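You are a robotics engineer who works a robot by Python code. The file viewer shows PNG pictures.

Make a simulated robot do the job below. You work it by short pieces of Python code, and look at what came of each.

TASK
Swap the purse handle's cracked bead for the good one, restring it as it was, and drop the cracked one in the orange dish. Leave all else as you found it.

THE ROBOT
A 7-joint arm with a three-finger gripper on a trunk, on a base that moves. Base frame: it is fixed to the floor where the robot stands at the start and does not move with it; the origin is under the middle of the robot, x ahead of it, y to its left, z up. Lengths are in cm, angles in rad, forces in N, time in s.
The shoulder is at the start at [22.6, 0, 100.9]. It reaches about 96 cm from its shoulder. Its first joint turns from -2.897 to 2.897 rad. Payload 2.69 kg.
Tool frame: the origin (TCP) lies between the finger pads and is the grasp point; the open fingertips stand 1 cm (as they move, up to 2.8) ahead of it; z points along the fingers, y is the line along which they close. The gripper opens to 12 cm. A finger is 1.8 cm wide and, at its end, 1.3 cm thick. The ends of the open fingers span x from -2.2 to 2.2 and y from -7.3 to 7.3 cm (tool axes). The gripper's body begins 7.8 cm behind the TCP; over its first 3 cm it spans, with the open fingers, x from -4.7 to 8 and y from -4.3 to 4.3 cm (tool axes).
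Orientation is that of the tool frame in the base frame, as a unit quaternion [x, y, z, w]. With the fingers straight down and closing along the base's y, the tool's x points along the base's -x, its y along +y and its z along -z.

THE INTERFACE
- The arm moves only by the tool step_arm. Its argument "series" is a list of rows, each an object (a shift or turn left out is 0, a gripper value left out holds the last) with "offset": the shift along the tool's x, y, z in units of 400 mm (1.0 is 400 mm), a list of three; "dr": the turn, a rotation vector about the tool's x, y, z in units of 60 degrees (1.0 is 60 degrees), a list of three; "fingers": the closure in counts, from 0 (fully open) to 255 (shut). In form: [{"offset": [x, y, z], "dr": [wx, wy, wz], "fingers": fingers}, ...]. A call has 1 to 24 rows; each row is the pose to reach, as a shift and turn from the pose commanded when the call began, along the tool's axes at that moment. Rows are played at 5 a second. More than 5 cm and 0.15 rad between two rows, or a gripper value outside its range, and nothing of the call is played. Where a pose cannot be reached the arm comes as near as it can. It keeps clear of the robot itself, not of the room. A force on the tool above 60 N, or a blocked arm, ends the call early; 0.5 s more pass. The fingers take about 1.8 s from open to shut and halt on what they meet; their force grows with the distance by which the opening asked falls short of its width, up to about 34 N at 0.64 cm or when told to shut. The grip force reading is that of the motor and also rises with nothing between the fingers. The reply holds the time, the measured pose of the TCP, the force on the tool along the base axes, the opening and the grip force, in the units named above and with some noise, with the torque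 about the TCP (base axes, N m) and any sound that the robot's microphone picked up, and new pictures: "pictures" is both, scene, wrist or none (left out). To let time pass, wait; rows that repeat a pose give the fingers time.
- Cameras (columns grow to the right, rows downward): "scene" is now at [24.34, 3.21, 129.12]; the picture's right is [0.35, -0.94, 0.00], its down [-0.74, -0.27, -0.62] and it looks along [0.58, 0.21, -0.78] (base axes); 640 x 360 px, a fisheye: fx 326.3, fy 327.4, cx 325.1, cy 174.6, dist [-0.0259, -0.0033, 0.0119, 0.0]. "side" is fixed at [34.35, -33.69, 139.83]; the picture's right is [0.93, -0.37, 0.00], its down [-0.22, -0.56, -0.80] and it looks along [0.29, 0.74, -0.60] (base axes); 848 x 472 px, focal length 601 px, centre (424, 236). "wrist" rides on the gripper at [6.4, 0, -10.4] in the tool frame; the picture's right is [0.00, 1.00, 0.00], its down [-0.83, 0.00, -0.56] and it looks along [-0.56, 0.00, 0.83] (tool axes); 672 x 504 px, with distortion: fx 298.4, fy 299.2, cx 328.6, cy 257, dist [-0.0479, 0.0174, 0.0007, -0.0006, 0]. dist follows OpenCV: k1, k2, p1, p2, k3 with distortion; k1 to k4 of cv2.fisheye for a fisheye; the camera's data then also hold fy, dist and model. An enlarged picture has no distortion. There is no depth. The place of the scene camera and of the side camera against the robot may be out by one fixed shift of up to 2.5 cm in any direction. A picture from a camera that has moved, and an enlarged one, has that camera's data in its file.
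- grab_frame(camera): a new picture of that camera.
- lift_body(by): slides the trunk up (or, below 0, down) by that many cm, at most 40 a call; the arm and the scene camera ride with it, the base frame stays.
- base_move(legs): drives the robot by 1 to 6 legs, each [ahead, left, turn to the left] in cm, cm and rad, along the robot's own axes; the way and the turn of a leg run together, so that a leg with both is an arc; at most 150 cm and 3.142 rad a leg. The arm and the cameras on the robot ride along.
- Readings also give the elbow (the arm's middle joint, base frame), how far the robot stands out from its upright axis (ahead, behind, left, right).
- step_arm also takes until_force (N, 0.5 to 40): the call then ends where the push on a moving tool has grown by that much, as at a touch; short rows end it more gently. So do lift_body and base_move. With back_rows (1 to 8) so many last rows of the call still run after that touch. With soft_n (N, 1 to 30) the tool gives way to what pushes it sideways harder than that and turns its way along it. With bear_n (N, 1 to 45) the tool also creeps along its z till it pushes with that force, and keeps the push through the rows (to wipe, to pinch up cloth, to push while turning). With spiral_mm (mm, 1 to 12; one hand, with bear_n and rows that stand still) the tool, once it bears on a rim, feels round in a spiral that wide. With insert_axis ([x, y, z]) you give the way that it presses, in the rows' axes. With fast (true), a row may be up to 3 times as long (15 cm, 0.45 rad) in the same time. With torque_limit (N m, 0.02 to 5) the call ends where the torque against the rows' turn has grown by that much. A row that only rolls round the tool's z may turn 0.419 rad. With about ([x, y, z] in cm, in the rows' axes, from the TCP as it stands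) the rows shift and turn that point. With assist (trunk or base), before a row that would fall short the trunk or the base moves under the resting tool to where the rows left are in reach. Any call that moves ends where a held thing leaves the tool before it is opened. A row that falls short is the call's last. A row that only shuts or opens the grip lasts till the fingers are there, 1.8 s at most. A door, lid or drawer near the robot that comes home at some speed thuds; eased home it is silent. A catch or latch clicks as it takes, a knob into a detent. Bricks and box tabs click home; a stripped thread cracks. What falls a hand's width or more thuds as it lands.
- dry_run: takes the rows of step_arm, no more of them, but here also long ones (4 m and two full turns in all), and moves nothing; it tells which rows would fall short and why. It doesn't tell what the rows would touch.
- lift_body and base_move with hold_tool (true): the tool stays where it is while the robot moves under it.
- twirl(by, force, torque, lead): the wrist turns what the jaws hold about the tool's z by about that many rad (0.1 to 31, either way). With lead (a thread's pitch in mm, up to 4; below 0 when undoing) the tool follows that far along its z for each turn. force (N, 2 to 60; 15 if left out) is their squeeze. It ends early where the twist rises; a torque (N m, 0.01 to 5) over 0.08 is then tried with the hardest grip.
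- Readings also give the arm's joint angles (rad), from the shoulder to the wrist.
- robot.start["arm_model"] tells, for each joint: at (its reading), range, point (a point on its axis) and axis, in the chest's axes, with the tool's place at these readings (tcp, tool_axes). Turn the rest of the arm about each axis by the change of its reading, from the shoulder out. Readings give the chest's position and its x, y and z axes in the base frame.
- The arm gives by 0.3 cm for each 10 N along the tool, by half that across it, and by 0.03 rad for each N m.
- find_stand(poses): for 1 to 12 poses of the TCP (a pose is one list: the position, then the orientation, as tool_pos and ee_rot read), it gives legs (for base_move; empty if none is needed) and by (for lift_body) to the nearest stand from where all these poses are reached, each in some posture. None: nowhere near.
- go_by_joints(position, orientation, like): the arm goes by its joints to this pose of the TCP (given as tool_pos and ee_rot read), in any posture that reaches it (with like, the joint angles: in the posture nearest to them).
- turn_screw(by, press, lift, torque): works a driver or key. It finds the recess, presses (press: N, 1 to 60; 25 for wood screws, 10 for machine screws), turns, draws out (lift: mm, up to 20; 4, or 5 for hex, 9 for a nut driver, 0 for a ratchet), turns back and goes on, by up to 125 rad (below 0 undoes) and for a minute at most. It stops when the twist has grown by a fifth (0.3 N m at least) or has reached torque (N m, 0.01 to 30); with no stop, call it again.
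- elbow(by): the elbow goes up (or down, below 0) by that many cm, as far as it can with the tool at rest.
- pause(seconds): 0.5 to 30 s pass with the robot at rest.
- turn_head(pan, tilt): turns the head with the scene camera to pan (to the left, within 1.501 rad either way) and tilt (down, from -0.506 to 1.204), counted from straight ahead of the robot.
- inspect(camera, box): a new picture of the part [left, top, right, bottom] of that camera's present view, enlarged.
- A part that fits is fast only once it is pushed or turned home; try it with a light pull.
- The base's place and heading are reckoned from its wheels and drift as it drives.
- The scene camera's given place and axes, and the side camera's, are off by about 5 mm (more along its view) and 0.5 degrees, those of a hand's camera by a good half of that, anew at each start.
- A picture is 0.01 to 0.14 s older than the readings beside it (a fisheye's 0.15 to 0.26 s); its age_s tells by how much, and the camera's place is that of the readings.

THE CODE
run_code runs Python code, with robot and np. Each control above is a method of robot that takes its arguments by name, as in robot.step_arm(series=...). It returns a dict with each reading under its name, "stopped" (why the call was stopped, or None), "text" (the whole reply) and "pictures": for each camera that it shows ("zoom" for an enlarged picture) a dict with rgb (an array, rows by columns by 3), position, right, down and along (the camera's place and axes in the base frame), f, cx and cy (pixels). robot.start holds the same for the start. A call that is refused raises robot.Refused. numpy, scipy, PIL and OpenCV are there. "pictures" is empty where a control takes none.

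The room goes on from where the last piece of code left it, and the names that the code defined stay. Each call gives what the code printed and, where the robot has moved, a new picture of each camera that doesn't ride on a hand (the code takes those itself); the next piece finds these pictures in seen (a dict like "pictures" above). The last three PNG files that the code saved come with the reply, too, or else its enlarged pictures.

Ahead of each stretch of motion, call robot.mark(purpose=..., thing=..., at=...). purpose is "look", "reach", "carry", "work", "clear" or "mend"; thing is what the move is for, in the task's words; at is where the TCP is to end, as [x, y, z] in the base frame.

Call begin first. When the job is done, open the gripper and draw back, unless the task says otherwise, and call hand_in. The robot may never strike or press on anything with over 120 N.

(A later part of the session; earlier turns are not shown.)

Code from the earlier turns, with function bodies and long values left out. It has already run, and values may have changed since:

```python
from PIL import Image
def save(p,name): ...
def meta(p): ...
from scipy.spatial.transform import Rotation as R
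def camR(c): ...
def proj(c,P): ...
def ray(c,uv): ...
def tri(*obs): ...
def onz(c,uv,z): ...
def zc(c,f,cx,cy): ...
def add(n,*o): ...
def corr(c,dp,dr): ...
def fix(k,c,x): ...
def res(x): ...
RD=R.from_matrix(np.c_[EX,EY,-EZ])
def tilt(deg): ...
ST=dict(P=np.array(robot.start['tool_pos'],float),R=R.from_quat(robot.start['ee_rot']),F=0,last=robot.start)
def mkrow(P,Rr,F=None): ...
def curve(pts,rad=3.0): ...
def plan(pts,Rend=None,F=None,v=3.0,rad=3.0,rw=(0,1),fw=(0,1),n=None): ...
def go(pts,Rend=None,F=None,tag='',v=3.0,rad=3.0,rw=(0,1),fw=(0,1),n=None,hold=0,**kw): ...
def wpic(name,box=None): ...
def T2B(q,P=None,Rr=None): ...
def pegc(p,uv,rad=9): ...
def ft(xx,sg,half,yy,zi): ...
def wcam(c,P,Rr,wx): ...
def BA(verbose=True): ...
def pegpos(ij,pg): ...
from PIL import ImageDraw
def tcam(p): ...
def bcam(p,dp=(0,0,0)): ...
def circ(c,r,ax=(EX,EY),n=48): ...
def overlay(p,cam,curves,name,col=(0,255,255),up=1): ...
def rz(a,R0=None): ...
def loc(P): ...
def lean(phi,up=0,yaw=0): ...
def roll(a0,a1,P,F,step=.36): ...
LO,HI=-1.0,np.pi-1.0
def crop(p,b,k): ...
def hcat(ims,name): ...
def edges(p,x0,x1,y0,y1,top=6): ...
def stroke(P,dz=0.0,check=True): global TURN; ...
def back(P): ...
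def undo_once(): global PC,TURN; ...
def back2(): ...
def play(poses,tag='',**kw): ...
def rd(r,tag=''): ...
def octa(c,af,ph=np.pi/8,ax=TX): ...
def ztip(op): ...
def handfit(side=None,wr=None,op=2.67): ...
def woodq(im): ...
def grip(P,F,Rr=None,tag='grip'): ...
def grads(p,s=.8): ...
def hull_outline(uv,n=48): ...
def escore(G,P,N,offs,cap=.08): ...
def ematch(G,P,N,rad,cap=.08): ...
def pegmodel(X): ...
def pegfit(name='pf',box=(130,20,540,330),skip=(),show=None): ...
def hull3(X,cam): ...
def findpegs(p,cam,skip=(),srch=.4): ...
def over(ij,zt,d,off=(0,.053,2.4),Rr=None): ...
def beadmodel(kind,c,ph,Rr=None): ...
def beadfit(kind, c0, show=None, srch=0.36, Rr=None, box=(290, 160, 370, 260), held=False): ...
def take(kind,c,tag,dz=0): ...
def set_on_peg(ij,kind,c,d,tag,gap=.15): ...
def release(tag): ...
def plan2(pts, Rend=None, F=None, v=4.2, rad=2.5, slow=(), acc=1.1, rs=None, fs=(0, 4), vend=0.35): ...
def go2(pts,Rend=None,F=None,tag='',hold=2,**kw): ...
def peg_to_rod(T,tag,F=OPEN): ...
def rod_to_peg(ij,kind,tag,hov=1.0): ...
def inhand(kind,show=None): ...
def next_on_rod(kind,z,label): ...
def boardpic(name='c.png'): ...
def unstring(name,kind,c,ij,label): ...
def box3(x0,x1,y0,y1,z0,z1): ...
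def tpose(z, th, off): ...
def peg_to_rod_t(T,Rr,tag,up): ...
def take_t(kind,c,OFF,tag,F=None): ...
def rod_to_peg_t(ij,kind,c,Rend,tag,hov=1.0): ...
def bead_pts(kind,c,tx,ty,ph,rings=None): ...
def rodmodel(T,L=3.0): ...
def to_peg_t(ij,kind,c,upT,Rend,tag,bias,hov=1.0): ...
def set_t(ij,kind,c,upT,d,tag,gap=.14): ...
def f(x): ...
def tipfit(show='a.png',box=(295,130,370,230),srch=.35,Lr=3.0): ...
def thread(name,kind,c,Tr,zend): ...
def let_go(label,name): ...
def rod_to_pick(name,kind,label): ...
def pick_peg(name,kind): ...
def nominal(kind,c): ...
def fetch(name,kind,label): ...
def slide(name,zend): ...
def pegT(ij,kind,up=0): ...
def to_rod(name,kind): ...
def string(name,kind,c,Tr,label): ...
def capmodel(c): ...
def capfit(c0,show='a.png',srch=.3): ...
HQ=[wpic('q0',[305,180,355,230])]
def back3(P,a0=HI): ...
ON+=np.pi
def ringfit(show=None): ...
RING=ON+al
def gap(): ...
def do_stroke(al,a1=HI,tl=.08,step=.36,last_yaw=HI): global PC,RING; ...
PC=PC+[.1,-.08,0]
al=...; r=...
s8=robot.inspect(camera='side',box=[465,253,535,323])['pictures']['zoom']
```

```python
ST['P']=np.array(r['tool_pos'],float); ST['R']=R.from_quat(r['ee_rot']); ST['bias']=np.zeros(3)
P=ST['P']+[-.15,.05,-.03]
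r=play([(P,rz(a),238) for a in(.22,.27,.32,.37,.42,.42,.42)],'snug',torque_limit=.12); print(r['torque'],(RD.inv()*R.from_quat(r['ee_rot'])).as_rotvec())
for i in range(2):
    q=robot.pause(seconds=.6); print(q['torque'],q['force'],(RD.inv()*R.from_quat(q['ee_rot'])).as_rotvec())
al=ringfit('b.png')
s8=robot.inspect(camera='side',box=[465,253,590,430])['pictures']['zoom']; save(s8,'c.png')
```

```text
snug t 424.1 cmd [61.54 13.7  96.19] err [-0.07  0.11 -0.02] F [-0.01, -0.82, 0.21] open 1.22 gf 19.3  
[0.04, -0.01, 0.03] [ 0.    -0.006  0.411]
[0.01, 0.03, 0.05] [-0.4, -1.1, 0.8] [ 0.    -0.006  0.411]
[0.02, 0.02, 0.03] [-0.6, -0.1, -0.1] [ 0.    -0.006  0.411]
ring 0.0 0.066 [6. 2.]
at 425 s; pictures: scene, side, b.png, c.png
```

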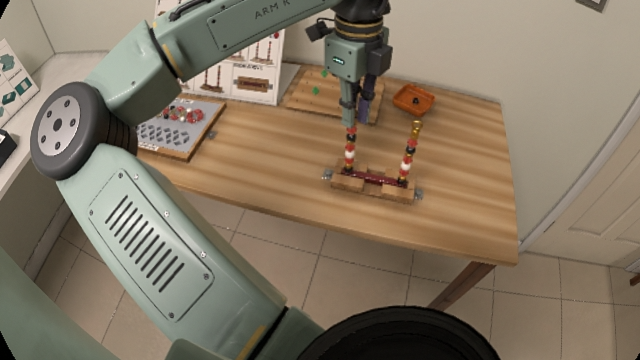

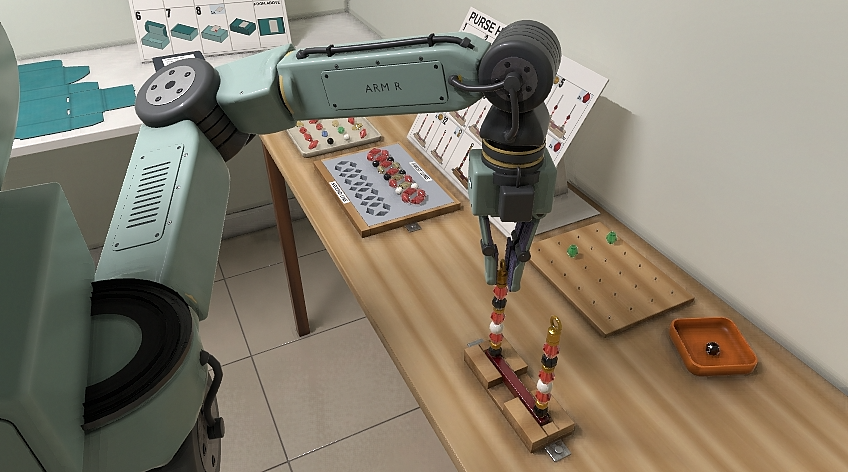

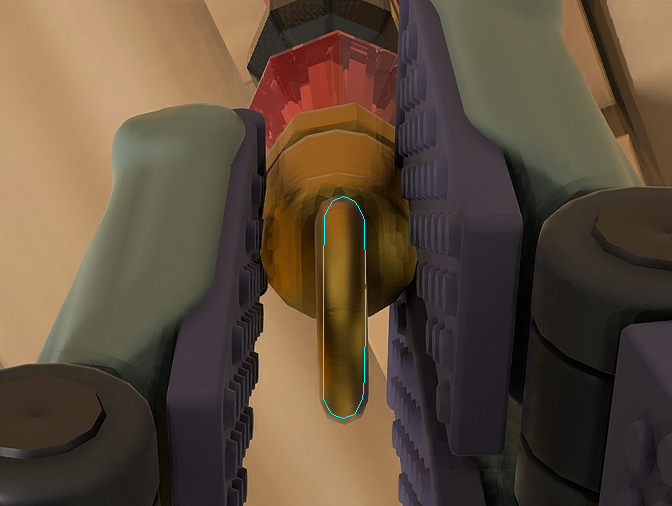

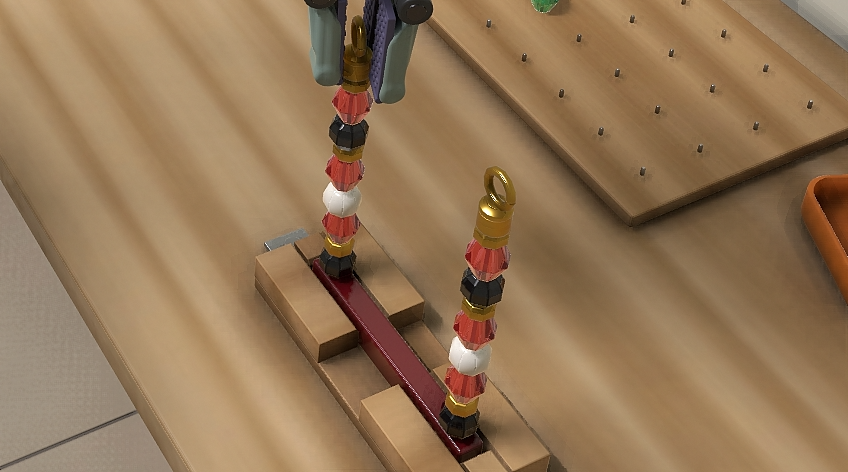

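```python
print(ST)
r=robot.inspect(camera='side',box=[465,253,590,430])
save(r['pictures']['zoom'],'a.png')
r=robot.grab_frame(camera='wrist')
save(r['pictures']['wrist'],'b.png')
print(r['text'])
```

```text
{'P': array([61.54, 13.7 , 96.19]), 'R': Rotation.from_matrix(array([[ 0.327,  0.945,  0.   ],
                            [ 0.945, -0.327,  0.   ],
                            [ 0.   ,  0.   , -1.   ]])), 'F': 238, 'last': {'stopped': None, 'text': "t: 424.1\ntool_pos: [61.47, 13.81, 96.17]\nee_rot: [0.812, 0.584, -0.002, 0.002]\nforce: [-0.8, -1.3, -0.2]\nmean force: [-0.01, -0.82, 0.21]\ntorque: [0.04, -0.01, 0.03]\nopening: 1.22\ngripper_force: 19.3\njoint angles: [-1.389, 1.827, 1.229, 1.984, -1.955, -1.763, 1.216]\nelbow: [32.31, 33.24, 111.54]\njoints allow a turn about the tool's z of: [1.745, -1.047]\ntrunk travel left (down, up): [-58.7, 2.6]\nrobot x, y, heading: [0.26, -0.18, -0.0]\nstands out: [66.6, 30.6, 40.6, 30.6]\nchest position: [12.56, 0.0, 101.11]\nchest axes: [[1.0, 0.0, 0.0], [0.0, 1.0, 0.0], [0.0, 0.0, 1.0]]\nhead pan, tilt: [0.353, 0.902]", 't': 424.1, 'tool_pos': [61.47, 13.81, 96.17], 'ee_rot': [0.812, 0.584, -0.002, 0.002], 'force': [-0.8, -1.3, -0.2], 'mean force': [-0.01, -0.82, 0.21], 'torque': [0.04, -0.01, 0.03], 'opening': 1.22, 'gripper_force': 19.3, 'joint angles': [-1.389, 1.827, 1.229, 1.984, -1.955, -1.763, 1.216], 'elbow': [32.31, 33.24, 111.54], "joints allow a turn about the tool's z of": [1.745, -1.047], 'trunk travel left (down, up)': [-58.7, 2.6], 'robot x, y, heading': [0.26, -0.18, -0.0], 'stands out': [66.6, 30.6, 40.6, 30.6], 'chest position': [12.56, 0.0, 101.11], 'chest axes': [[1.0, 0.0, 0.0], [0.0, 1.0, 0.0], [0.0, 0.0, 1.0]], 'head pan, tilt': [0.353, 0.902], 'pictures': {}}, 'bias': array([0., 0., 0.])}
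taken
at 425 s; pictures: a.png, b.png
```

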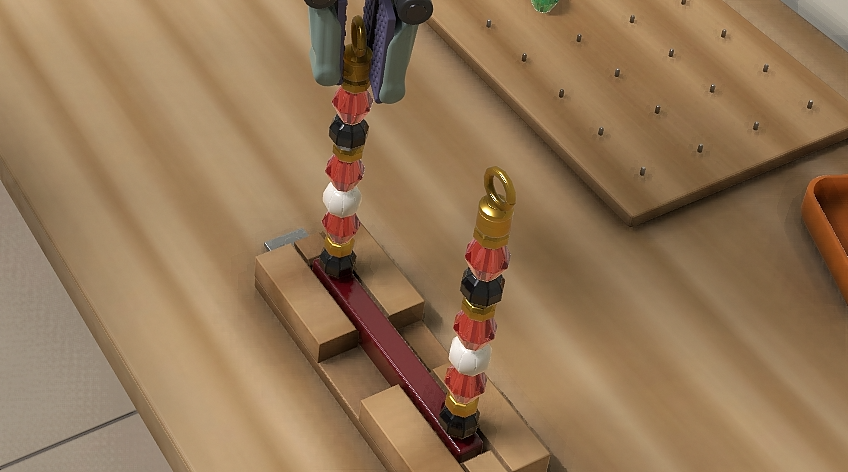

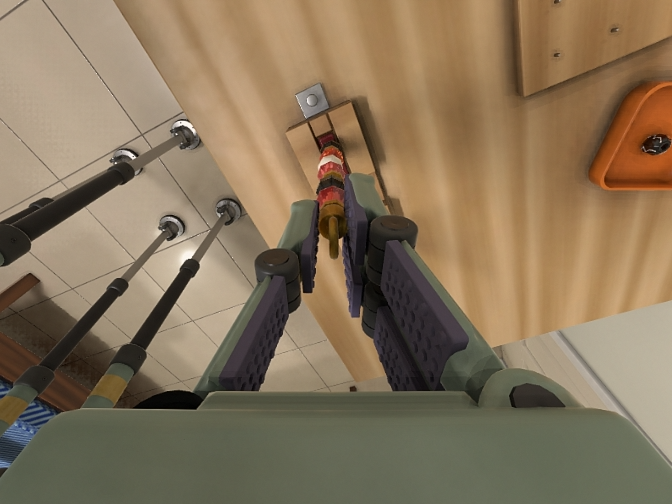

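```python
P=ST['P'].copy(); Rr=ST['R']
end=np.array([52.,22.,104.])
robot.mark(purpose='clear',thing='purse handle',at=end.tolist())
rows=[(P,Rr,196),(P+[0,0,.1],Rr,196),(P+[0,0,.8],Rr,190),(P+[0,0,2.2],Rr,175),(P+[0,0,3.9],Rr,155),(P+[-.5,.4,5.6],Rr,130),(P+[-1.9,1.6,6.9],Rr,105),(P+[-4,3.5,7.6],Rr,80),(P+[-6.2,5.4,7.8],Rr,55),(P+[-8,7,7.8],Rr,30),(P+[-9.2,8,7.8],Rr,10),(end,Rr,0),(end,Rr,0)]
print(robot.dry_run(series=[mkrow(*p) for p in rows])['text'])
```

```text
every row is in reach
at 425 s; pictures: scene, side
```

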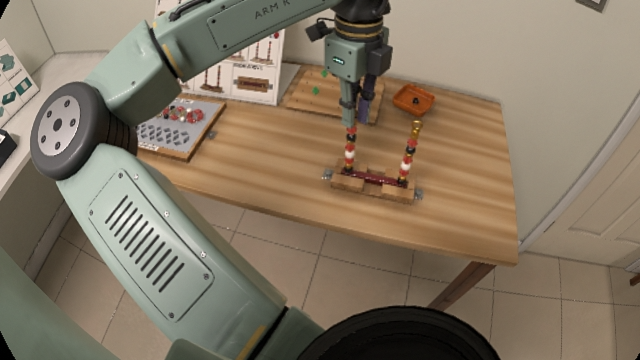

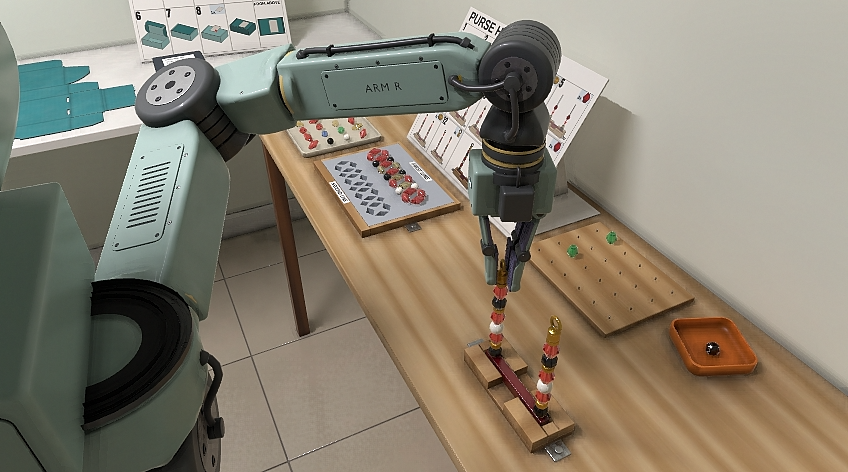

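```python
robot.mark(purpose='clear',thing='purse handle',at=end.tolist())
r=play(rows,'release')
print(r['text'])
r=robot.inspect(camera='side',box=[455,253,600,450]); save(r['pictures']['zoom'],'a.png')
r=robot.inspect(camera='scene',box=[315,85,445,210]); save(r['pictures']['zoom'],'b.png')
r=robot.inspect(camera='side',box=[655,300,775,390]); save(r['pictures']['zoom'],'c.png')
```

```text
release t 428.7 cmd [ 52.  22. 104.] err [-0.15  0.19 -0.1 ] F [0.2, -0.2, -0.3] open 11.93 gf 0.1  
t: 428.7
tool_pos: [51.85, 22.19, 103.9]
ee_rot: [0.814, 0.581, -0.002, 0.002]
force: [0.2, -0.2, -0.3]
torque: [-0.05, 0.02, -0.02]
opening: 11.93
gripper_force: 0.1
joint angles: [-1.737, 1.902, 1.033, 1.983, -2.121, -1.888, 1.47]
elbow: [20.16, 33.36, 114.47]
joints allow a turn about the tool's z of: [1.571, -0.175]
trunk travel left (down, up): [-58.7, 2.6]
robot x, y, heading: [0.26, -0.18, -0.0]
stands out: [60.2, 30.6, 40.9, 30.6]
chest position: [12.56, -0.01, 101.08]
chest axes: [[1.0, 0.0, 0.0], [0.0, 1.0, 0.0001], [0.0, -0.0001, 1.0]]
head pan, tilt: [0.353, 0.902]
at 429 s; pictures: scene, side, a.png, b.png, c.png
```

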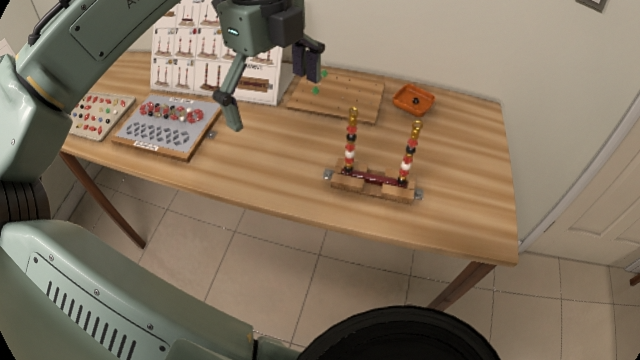

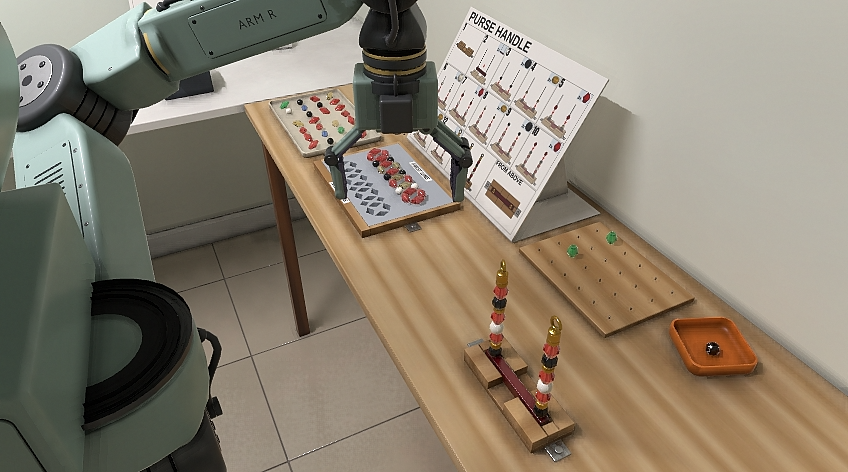

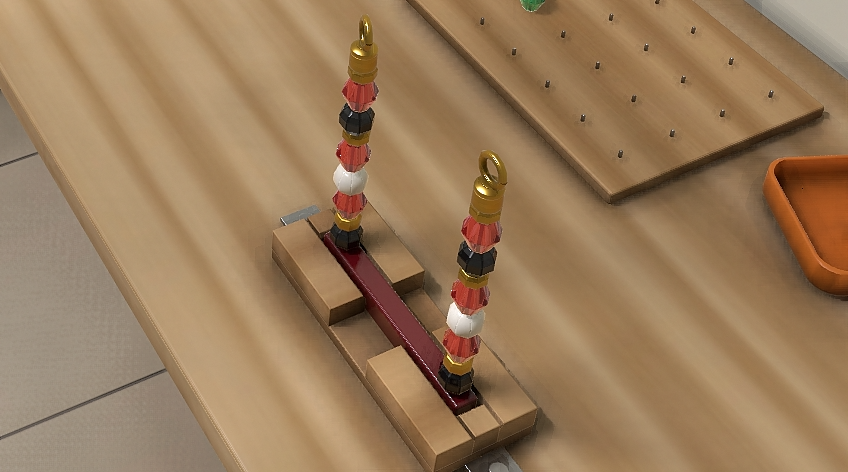

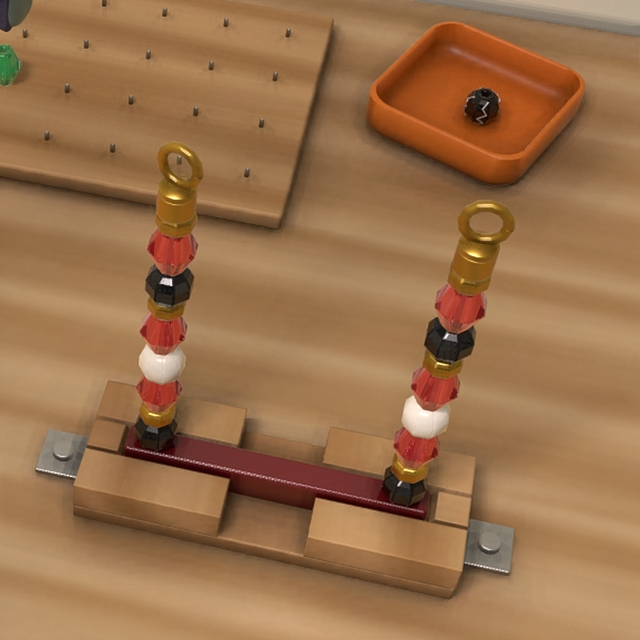

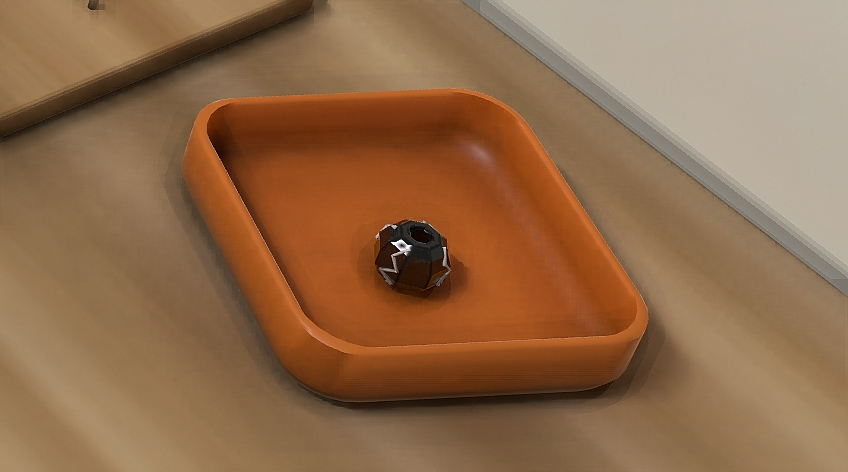

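```python
from PIL import Image
s0=robot.start['pictures']['side']['rgb']
s1=robot.grab_frame(camera='side')['pictures']['side']['rgb']
def cr(a,b,k): return np.array(Image.fromarray(a[b[1]:b[3],b[0]:b[2]]).resize(((b[2]-b[0])*k,(b[3]-b[1])*k),Image.BICUBIC))
b=[460,250,590,465]
Image.fromarray(np.hstack([cr(s0,b,4),cr(s1,b,4)])).save('a.png')
Image.fromarray(np.vstack([s0,s1])).save('b.png')
r=robot.inspect(camera='side',box=[470,253,540,325]); save(r['pictures']['zoom'],'c.png')
```

```text
at 429 s; pictures: a.png, b.png, c.png
```

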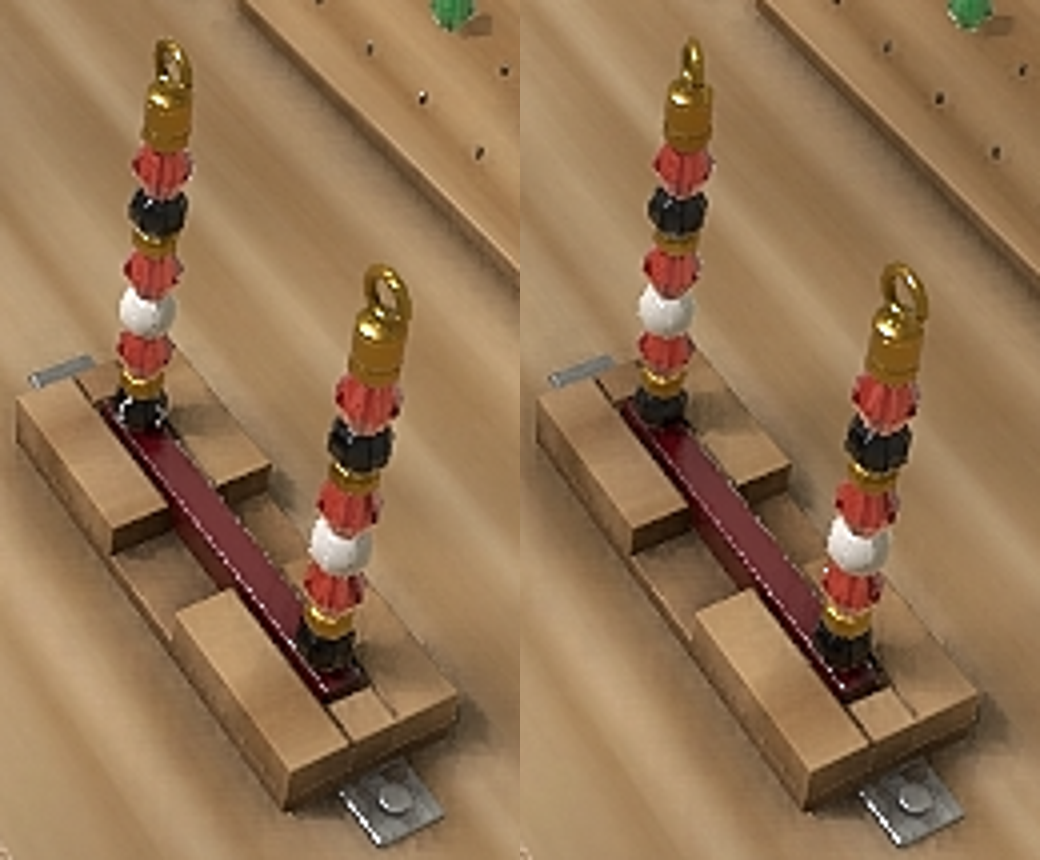

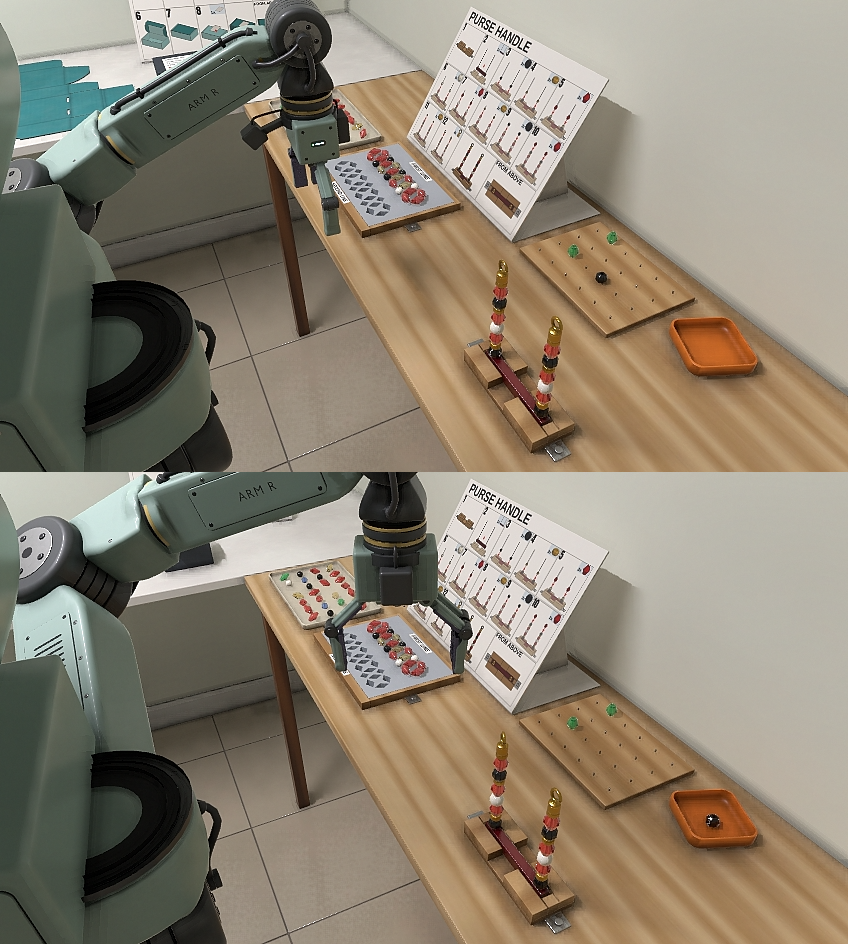

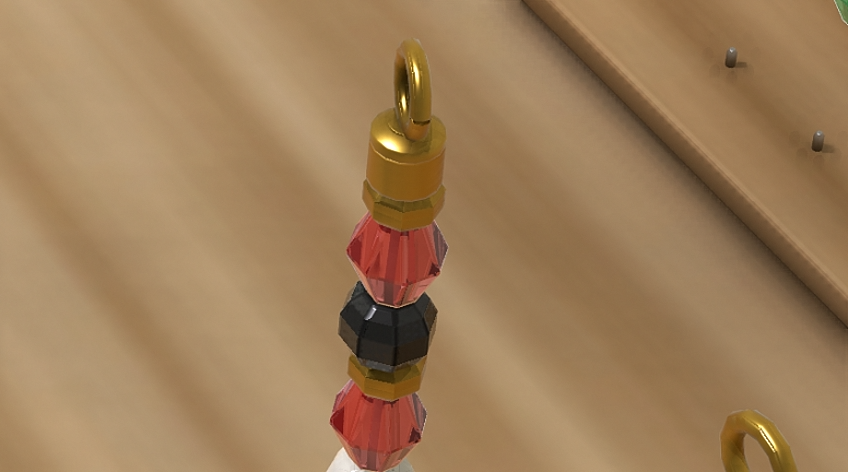

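Request:
hand_in()

```text
Handed in.
```

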